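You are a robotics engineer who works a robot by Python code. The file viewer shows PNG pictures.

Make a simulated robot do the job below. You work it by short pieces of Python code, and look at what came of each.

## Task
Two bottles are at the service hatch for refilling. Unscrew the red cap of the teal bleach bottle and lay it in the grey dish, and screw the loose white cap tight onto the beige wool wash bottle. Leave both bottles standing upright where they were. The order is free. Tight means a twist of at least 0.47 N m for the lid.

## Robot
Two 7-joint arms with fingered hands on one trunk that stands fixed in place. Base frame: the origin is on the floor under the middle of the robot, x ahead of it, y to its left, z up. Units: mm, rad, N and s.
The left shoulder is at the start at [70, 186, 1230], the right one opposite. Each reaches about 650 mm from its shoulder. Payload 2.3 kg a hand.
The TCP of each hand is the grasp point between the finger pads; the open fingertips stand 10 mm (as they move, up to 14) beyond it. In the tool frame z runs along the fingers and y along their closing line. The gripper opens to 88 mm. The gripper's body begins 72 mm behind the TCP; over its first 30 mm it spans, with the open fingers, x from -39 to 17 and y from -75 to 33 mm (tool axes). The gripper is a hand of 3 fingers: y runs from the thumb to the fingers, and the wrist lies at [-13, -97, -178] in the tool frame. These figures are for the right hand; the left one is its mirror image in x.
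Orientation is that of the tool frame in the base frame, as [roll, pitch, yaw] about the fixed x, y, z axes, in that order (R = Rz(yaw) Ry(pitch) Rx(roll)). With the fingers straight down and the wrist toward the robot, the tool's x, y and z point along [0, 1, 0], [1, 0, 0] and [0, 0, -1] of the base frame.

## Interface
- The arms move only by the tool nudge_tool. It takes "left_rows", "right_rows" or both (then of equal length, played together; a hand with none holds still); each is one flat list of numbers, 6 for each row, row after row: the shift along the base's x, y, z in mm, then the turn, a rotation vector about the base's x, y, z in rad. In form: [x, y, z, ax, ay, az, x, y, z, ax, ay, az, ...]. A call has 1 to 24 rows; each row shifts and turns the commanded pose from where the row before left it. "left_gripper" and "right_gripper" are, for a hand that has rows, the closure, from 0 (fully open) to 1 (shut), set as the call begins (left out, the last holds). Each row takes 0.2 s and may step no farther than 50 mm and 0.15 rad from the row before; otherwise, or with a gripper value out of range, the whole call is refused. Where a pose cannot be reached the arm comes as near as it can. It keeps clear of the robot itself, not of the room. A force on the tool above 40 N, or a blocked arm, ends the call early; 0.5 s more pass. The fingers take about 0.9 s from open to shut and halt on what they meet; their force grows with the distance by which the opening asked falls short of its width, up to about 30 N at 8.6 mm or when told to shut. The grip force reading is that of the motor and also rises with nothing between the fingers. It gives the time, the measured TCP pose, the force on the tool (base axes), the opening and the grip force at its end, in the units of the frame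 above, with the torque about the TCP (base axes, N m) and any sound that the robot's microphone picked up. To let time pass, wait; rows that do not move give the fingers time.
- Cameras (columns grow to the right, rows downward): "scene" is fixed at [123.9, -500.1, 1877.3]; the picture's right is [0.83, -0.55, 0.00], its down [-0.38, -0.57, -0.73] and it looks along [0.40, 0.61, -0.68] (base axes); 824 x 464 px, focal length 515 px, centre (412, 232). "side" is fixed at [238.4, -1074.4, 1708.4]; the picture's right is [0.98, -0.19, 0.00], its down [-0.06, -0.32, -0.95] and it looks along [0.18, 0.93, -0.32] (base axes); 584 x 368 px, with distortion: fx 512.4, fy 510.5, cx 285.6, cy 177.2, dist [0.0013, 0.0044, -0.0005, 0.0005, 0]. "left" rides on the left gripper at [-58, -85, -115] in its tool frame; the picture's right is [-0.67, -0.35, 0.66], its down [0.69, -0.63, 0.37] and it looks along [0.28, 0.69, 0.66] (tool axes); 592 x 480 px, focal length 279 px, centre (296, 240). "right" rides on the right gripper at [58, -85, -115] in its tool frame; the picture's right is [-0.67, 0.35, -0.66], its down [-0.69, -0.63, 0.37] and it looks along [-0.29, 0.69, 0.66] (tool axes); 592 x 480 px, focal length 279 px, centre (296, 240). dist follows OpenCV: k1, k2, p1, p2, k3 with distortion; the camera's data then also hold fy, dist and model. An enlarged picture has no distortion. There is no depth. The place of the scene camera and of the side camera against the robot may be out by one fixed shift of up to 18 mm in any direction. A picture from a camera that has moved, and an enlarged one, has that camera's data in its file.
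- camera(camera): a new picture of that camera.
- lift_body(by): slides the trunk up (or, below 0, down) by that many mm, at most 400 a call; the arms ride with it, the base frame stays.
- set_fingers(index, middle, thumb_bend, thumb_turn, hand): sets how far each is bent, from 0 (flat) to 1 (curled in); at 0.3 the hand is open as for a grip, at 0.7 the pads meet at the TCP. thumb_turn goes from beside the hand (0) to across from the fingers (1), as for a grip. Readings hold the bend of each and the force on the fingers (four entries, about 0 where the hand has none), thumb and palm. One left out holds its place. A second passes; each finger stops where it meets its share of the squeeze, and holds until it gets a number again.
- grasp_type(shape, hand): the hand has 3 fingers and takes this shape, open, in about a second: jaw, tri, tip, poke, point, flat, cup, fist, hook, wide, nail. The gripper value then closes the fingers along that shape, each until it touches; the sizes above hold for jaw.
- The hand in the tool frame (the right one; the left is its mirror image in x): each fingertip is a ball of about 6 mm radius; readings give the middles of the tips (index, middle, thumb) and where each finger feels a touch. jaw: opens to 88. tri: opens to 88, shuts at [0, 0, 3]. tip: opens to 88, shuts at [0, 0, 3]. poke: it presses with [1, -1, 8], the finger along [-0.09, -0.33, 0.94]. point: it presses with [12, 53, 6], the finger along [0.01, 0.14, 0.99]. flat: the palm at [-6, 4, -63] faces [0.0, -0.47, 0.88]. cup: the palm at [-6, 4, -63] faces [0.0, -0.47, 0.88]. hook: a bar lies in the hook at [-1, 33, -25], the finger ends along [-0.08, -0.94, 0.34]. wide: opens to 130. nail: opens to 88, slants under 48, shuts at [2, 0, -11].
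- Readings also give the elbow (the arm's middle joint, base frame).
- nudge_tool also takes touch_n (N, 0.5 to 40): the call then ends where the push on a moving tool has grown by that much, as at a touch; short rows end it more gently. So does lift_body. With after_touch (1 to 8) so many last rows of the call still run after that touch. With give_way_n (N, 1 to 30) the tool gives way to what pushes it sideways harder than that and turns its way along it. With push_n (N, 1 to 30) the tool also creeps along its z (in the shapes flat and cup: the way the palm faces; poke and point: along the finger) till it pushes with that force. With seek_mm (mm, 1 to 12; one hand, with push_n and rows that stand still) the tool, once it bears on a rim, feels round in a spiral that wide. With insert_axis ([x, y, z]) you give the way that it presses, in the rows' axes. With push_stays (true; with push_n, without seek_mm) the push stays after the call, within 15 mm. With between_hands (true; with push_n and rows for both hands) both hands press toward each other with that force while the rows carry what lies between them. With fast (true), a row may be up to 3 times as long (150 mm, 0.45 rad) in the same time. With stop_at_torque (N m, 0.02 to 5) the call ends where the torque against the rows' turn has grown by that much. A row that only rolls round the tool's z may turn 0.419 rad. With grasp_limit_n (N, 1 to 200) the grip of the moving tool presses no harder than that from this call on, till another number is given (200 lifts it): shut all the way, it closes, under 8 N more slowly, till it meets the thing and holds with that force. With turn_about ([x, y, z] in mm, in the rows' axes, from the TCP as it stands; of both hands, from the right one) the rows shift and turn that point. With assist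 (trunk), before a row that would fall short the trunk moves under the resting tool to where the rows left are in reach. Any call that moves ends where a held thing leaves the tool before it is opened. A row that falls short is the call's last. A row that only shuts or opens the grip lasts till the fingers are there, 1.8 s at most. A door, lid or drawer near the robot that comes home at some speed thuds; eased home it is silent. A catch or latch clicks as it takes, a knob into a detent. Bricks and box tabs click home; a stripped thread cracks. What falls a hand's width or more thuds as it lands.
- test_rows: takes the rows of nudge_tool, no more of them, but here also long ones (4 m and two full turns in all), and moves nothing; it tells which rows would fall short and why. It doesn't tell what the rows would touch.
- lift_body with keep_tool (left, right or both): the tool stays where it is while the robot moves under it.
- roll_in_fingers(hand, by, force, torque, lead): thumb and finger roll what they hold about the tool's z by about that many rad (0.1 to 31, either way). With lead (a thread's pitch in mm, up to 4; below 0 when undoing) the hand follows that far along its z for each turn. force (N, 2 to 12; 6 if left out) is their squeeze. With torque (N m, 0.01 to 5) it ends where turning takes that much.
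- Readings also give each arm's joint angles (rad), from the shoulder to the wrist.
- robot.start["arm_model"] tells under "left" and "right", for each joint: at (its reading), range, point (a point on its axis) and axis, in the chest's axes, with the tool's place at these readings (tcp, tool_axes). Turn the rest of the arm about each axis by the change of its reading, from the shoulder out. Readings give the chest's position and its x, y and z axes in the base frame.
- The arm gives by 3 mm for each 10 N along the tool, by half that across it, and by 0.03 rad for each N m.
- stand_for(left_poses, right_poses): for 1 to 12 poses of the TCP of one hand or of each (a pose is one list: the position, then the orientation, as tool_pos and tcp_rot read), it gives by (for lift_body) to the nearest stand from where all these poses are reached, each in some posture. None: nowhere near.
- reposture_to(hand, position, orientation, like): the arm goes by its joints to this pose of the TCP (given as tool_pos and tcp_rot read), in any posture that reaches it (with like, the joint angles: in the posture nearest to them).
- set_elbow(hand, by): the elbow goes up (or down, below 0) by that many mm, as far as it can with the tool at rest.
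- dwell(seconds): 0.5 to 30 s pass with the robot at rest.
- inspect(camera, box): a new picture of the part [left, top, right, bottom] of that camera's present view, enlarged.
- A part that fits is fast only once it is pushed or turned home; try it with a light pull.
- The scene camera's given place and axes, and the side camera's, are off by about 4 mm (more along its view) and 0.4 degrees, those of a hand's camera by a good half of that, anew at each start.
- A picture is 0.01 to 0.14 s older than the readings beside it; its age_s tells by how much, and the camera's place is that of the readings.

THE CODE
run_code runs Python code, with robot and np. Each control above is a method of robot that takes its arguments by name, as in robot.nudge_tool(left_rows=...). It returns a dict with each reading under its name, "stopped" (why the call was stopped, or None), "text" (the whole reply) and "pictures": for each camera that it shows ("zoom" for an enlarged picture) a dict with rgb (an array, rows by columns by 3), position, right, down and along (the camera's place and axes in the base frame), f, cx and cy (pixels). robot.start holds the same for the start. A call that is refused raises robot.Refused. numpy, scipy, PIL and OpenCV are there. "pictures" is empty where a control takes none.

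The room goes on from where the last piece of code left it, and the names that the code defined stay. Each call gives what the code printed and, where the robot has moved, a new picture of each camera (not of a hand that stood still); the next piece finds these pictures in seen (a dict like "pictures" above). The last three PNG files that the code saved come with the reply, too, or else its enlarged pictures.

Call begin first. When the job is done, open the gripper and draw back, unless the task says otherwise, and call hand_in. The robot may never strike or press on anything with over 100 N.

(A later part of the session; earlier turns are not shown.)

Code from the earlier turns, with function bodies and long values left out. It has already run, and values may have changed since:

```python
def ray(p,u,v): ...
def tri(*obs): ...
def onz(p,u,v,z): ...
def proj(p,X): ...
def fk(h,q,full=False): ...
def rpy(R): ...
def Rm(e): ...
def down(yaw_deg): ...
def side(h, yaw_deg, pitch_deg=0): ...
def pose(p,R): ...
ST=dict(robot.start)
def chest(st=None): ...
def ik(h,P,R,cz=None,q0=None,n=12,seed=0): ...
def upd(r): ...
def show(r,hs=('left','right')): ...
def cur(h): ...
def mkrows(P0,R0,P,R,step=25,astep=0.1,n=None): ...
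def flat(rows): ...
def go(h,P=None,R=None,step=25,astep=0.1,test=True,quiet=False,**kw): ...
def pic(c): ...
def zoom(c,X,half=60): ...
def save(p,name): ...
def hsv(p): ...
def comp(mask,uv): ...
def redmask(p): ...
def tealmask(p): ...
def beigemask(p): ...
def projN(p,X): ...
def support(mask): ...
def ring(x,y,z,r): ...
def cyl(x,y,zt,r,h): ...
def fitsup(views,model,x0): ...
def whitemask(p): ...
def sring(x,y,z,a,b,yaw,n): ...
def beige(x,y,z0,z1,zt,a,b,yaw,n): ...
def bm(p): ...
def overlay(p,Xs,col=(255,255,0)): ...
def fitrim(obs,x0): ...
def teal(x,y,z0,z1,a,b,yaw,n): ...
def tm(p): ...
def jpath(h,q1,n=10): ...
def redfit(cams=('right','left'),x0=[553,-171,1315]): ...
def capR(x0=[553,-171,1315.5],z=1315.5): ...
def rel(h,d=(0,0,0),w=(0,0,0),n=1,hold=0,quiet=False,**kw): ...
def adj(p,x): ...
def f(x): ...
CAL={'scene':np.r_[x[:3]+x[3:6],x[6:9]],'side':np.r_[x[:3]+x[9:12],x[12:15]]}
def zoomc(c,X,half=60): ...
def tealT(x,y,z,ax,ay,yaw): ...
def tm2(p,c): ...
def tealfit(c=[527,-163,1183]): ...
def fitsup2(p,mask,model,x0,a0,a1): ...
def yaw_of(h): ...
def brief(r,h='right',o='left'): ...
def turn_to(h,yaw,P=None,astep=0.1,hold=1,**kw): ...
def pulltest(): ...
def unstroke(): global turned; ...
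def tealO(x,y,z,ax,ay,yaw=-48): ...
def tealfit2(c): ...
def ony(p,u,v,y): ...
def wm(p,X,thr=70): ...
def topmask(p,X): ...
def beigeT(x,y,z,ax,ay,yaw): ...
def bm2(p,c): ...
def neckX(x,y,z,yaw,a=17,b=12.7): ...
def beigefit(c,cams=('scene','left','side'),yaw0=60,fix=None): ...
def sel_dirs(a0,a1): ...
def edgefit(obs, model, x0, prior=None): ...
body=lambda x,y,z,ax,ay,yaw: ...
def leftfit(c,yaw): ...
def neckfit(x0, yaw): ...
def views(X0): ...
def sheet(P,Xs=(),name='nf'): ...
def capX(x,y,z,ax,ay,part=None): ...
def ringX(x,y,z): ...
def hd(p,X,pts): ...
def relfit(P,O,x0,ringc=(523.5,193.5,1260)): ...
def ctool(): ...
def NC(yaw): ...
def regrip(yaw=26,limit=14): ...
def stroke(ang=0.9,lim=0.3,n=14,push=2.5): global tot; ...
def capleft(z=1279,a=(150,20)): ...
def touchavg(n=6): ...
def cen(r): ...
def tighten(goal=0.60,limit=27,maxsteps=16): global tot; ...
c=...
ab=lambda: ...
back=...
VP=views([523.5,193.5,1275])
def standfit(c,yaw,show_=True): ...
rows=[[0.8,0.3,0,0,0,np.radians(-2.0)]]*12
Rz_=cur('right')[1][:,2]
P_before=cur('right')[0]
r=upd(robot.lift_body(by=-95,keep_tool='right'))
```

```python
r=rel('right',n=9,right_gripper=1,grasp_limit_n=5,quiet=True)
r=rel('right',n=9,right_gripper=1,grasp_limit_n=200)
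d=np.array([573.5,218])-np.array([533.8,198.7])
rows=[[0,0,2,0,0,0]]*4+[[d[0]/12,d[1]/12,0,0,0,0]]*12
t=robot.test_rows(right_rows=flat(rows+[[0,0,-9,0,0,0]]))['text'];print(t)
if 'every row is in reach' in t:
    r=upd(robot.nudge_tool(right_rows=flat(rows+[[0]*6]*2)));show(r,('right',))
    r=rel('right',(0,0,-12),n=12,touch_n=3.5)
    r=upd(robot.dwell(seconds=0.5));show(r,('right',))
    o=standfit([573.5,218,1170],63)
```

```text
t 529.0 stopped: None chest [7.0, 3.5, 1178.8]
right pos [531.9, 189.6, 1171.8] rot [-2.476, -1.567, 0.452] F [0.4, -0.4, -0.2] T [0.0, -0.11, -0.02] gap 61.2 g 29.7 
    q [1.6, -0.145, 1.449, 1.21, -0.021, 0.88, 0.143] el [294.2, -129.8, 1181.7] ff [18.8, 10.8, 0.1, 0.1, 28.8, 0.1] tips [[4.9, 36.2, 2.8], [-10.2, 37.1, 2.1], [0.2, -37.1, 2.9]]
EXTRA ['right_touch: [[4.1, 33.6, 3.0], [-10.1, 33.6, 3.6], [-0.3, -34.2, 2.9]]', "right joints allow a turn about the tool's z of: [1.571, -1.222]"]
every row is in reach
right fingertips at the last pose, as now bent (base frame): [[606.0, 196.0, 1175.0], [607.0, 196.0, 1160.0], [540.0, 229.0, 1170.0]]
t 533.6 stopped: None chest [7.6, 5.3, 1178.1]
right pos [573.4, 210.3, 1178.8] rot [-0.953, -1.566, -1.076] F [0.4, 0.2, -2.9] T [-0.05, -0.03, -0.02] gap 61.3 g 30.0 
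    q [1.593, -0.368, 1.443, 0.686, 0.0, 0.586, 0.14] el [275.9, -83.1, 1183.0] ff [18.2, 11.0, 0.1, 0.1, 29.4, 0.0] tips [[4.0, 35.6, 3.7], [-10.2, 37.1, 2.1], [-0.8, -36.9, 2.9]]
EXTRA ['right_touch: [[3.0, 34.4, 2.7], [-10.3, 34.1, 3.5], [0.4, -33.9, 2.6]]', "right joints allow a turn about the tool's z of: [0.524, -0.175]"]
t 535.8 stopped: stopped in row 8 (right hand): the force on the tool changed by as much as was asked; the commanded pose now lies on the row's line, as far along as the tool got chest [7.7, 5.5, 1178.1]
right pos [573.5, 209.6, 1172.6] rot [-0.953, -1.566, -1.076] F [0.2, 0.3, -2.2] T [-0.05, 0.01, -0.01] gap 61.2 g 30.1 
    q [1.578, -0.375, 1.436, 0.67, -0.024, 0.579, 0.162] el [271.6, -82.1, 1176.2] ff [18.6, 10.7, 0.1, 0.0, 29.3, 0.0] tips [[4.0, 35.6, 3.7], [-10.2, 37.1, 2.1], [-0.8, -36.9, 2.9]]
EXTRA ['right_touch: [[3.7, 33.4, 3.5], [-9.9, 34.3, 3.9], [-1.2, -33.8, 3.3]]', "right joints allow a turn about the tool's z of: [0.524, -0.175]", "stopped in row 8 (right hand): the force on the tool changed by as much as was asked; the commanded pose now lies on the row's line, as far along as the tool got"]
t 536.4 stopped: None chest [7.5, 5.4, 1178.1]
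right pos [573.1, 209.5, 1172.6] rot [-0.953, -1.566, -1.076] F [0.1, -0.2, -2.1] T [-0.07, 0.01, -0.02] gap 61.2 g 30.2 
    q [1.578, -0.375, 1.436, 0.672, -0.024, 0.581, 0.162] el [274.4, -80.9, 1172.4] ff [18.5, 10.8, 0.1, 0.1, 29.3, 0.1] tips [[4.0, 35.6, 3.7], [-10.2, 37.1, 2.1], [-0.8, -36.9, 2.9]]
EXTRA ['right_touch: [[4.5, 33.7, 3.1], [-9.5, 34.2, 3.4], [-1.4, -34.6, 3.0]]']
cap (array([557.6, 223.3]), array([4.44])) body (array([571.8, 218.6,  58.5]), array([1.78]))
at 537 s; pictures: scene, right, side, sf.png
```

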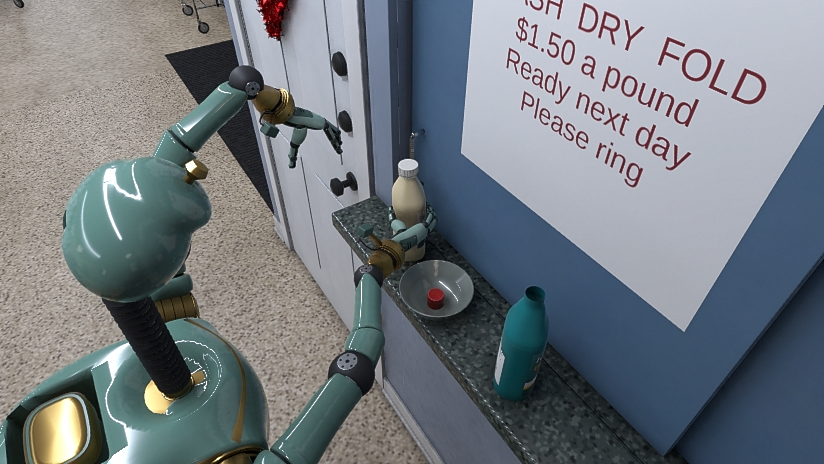

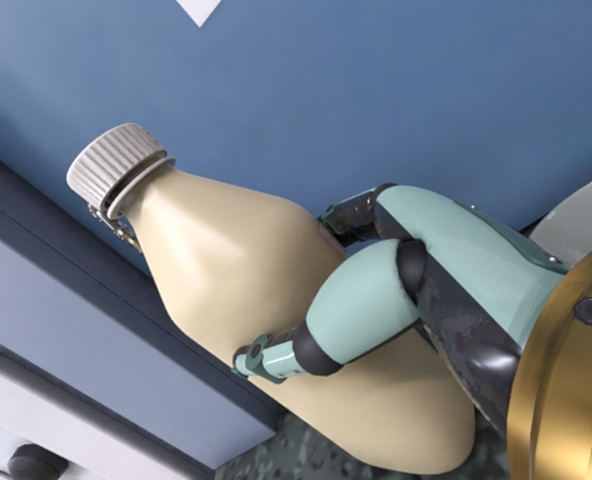

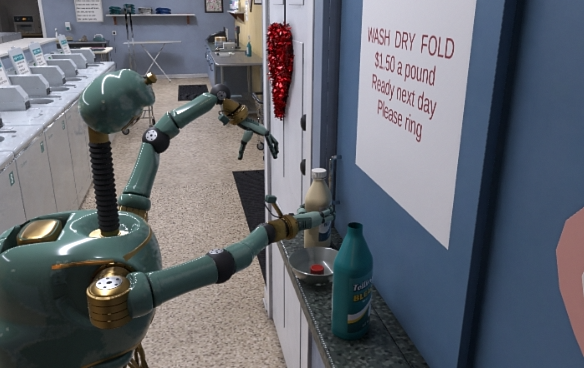

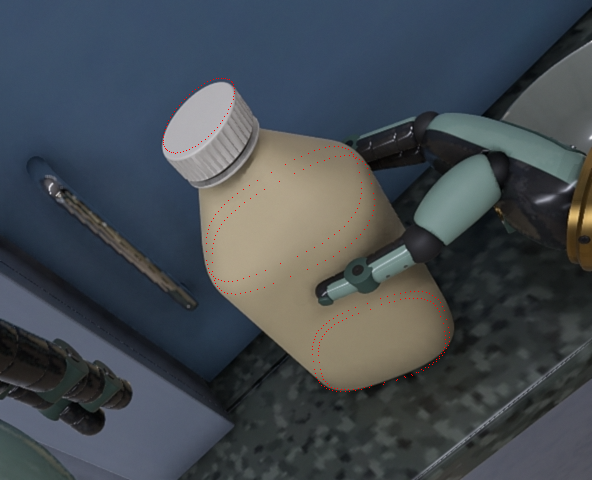

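```python
r=rel('right',(0,0,-2),n=2,hold=3)
r=rel('right',n=4,right_gripper=1,grasp_limit_n=4,quiet=True)
r=rel('right',n=3,right_gripper=0.38,quiet=True)
r=rel('right',n=3,right_gripper=0.25)
o=standfit([573,218,1170],63)
Rz_=cur('right')[1][:,2].copy();Rz_[2]=0
r=go('right',cur('right')[0]-85*Rz_+[0,0,8],step=7,touch_n=2.5)
o=standfit([573,218,1170],63)
```

```text
t 539.8 stopped: None chest [6.2, 3.4, 1178.4]
right pos [572.5, 210.0, 1170.9] rot [-0.447, -1.568, -1.582] F [0.1, -0.5, 0.2] T [-0.03, -0.06, -0.01] gap 61.1 g 29.5 
    q [1.573, -0.382, 1.435, 0.658, -0.035, 0.576, 0.169] el [272.8, -82.7, 1174.9] ff [19.0, 10.8, 0.2, 0.0, 29.3, 0.1] tips [[4.0, 35.6, 3.7], [-10.2, 37.1, 2.1], [-0.1, -36.0, 3.2]]
EXTRA ['right_touch: [[3.8, 33.7, 3.5], [-10.1, 33.8, 3.9], [-0.2, -33.1, 3.0]]', "right joints allow a turn about the tool's z of: [0.524, -0.175]"]
t 543.7 stopped: None chest [5.7, 3.7, 1177.5]
right pos [572.2, 210.5, 1171.8] rot [-0.808, -1.565, -1.222] F [-0.3, -0.2, 0.0] T [0.01, -0.02, 0.01] gap 99.1 g 0.1 
    q [1.571, -0.379, 1.435, 0.661, -0.037, 0.576, 0.173] el [273.7, -80.1, 1175.4] ff [0.1, 0.0, 0.1, 0.0, 0.1, 0.1] tips [[5.3, 53.7, -0.6], [-9.8, 54.1, 1.1], [0.4, -54.7, -0.4]]
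EXTRA ["right joints allow a turn about the tool's z of: [0.524, -0.175]"]
cap (array([556.3, 220.6]), array([4.39])) body (array([571.6, 217.2,  63.5]), array([1.56]))
t 548.9 stopped: None chest [5.8, 2.9, 1179.9]
right pos [534.6, 133.2, 1178.7] rot [-0.843, -1.567, -1.186] F [-0.1, -0.3, 0.4] T [0.0, 0.0, 0.0] gap 99.1 g 0.1 
    q [1.649, 0.105, 1.424, 1.487, -0.023, 0.911, 0.176] el [301.2, -187.8, 1192.4] ff [0.1, 0.1, 0.1, 0.0, 0.0, 0.1] tips [[5.3, 53.7, -0.6], [-9.8, 54.1, 1.1], [-0.4, -55.0, -2.3]]
EXTRA ["right joints allow a turn about the tool's z of: [1.92, -1.571]"]
cap (array([556.3, 220.5]), array([4.36])) body (array([571. , 217.2,  63.3]), array([1.33]))
at 549 s; pictures: scene, right, side, sf.png
```

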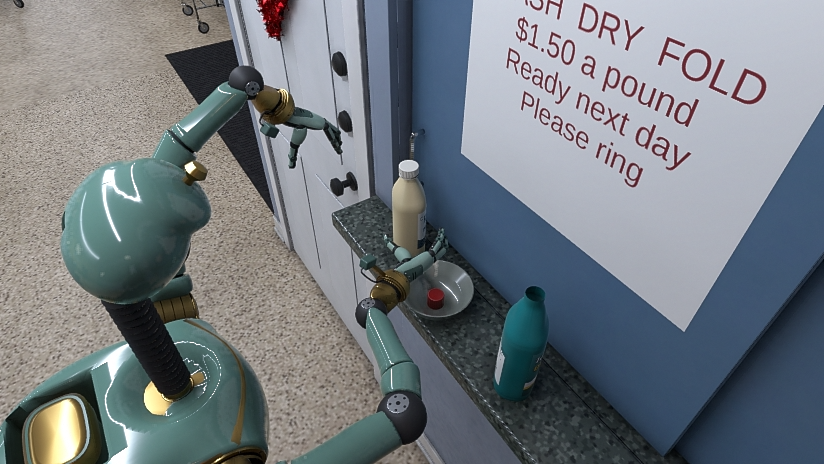

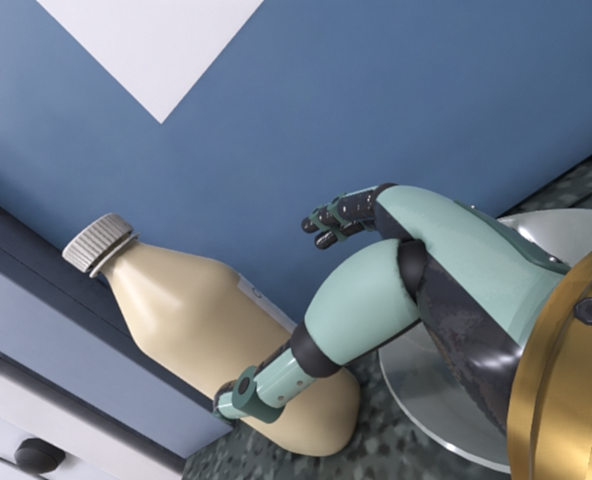

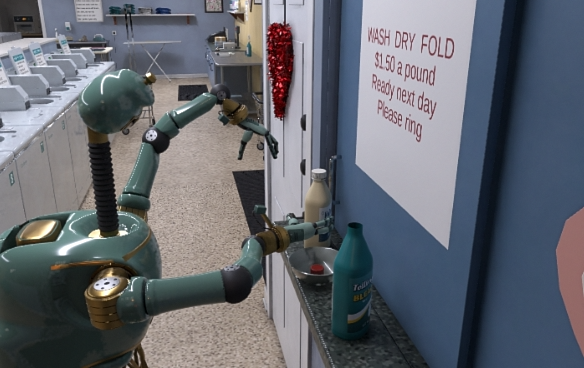

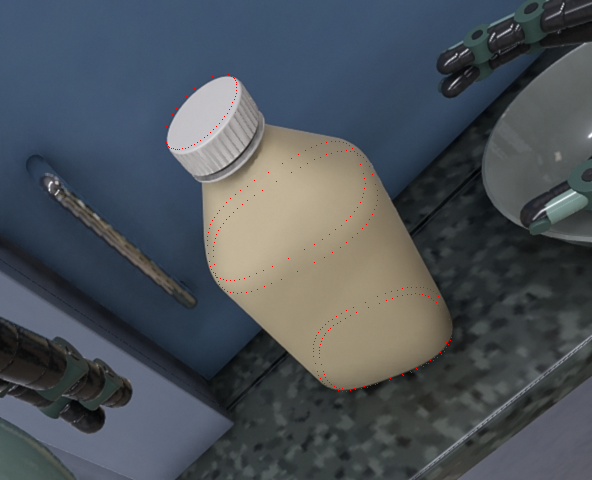

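```python
go('right',[420,20,1215],side('right',64),step=15,quiet=True)
r=upd(robot.grasp_type(shape='jaw',hand='right'))
go('left',[390,320,1297],down(0),step=15,quiet=True)
r=upd(robot.lift_body(by=60))
r=upd(robot.dwell(seconds=4));show(r)
o=standfit([571.3,217.2,1170],63)
print('beige from start',np.linalg.norm(o[:2]-[584.4,199]).round(1),'from shifted place',np.linalg.norm(o[:2]-[558,260.8]).round(1))
F1=adj(robot.inspect(camera='scene',box=[320,140,590,420])['pictures']['zoom'],CAL['scene'])
F2=adj(robot.inspect(camera='side',box=[250,150,430,360])['pictures']['zoom'],CAL['side'])
Xs=[ring(531.9,52.4,1099.2,74),tealO(550.3,-168.3,1174,0,0),beigeT(o[0],o[1],1170,0,0,o[2])[:288],ring(o[0],o[1],1280.5,18.8)]
save(overlay(F1,Xs,(255,255,0)),'f1');save(overlay(F2,Xs,(255,255,0)),'f2');save(zoomc('scene',[532,52,1070],40),'f3')
```

```text
t 562.1 stopped: None chest [4.7, 1.6, 1238.7]
left pos [389.9, 321.0, 1358.0] rot [-3.139, -0.001, 1.566] F [-0.2, 0.4, -0.1] T [-0.01, 0.0, 0.0] gap 81.0 g 0.1 
    q [2.951, 0.768, 0.684, 1.121, -0.979, -1.525, 0.103] el [119.8, 336.7, 1405.5] ff [0.0, 0.1, 0.1, 0.0, 0.0, 0.0] tips [[-5.0, 47.8, 2.9], [9.2, 50.0, 5.4], [0.2, -50.0, 0.1]]
right pos [419.6, 20.0, 1276.7] rot [0.992, -1.567, -3.016] F [0.0, 0.7, 0.8] T [-0.01, 0.02, 0.02] gap 81.4 g 0.0 
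    q [1.805, 0.67, 1.47, 2.41, 0.117, 1.255, 0.112] el [258.8, -309.8, 1282.4] ff [0.0, 0.0, 0.1, 0.1, 0.0, 0.0] tips [[4.2, 48.9, 3.3], [-9.0, 49.4, 2.8], [-0.7, -51.1, 1.5]]
cap (array([560.3, 220.6]), array([4.11])) body (array([571.5, 218.1,  62.8]), array([1.33]))
beige from start 23.0 from shifted place 44.8
at 564 s; pictures: scene, right, left, side, f1.png, f2.png, f3.png
```

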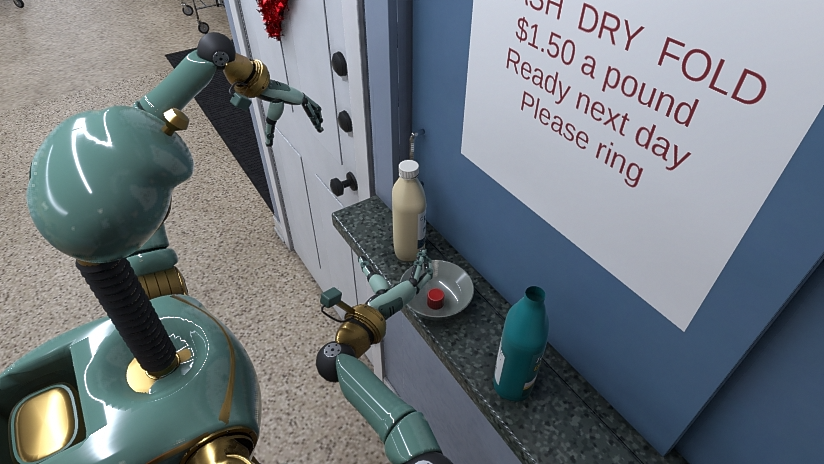

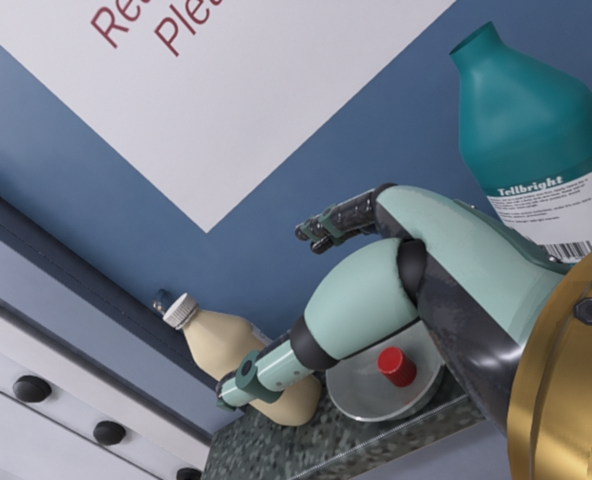

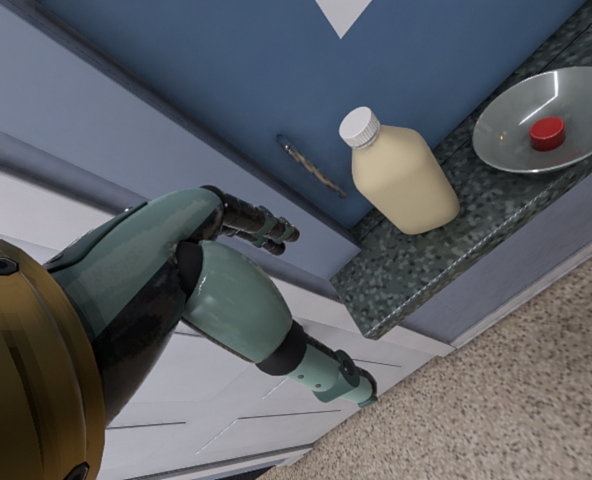

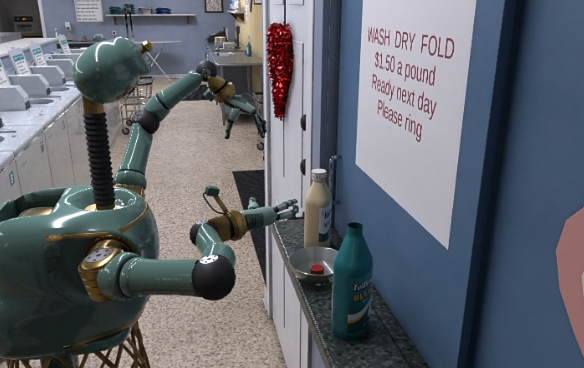

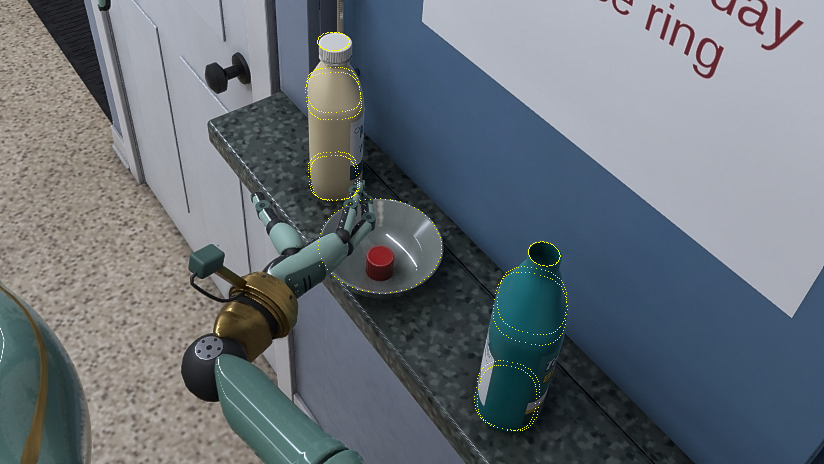

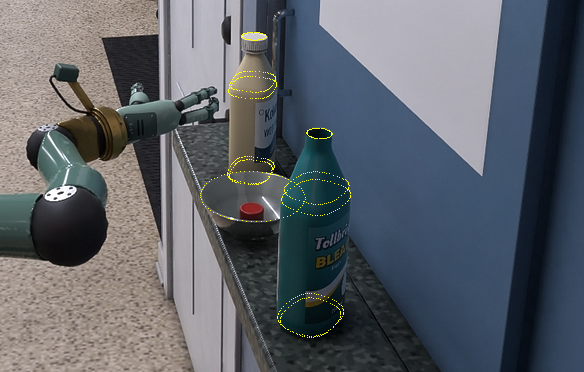

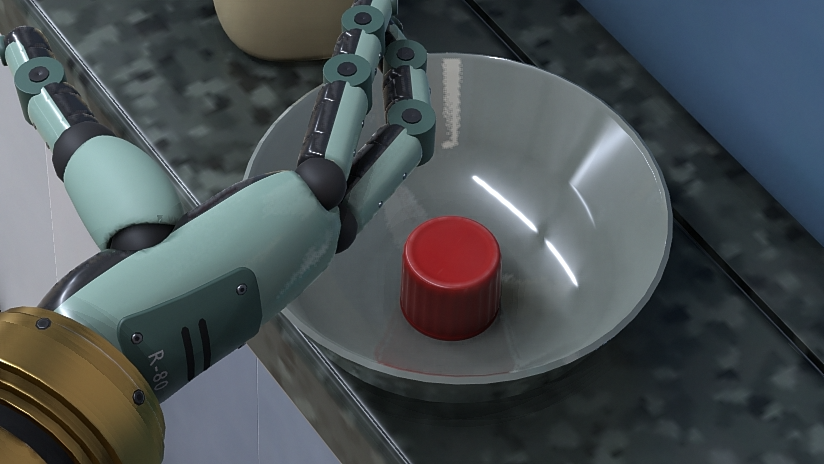

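Request:
hand_in()

```text
Handed in.
```

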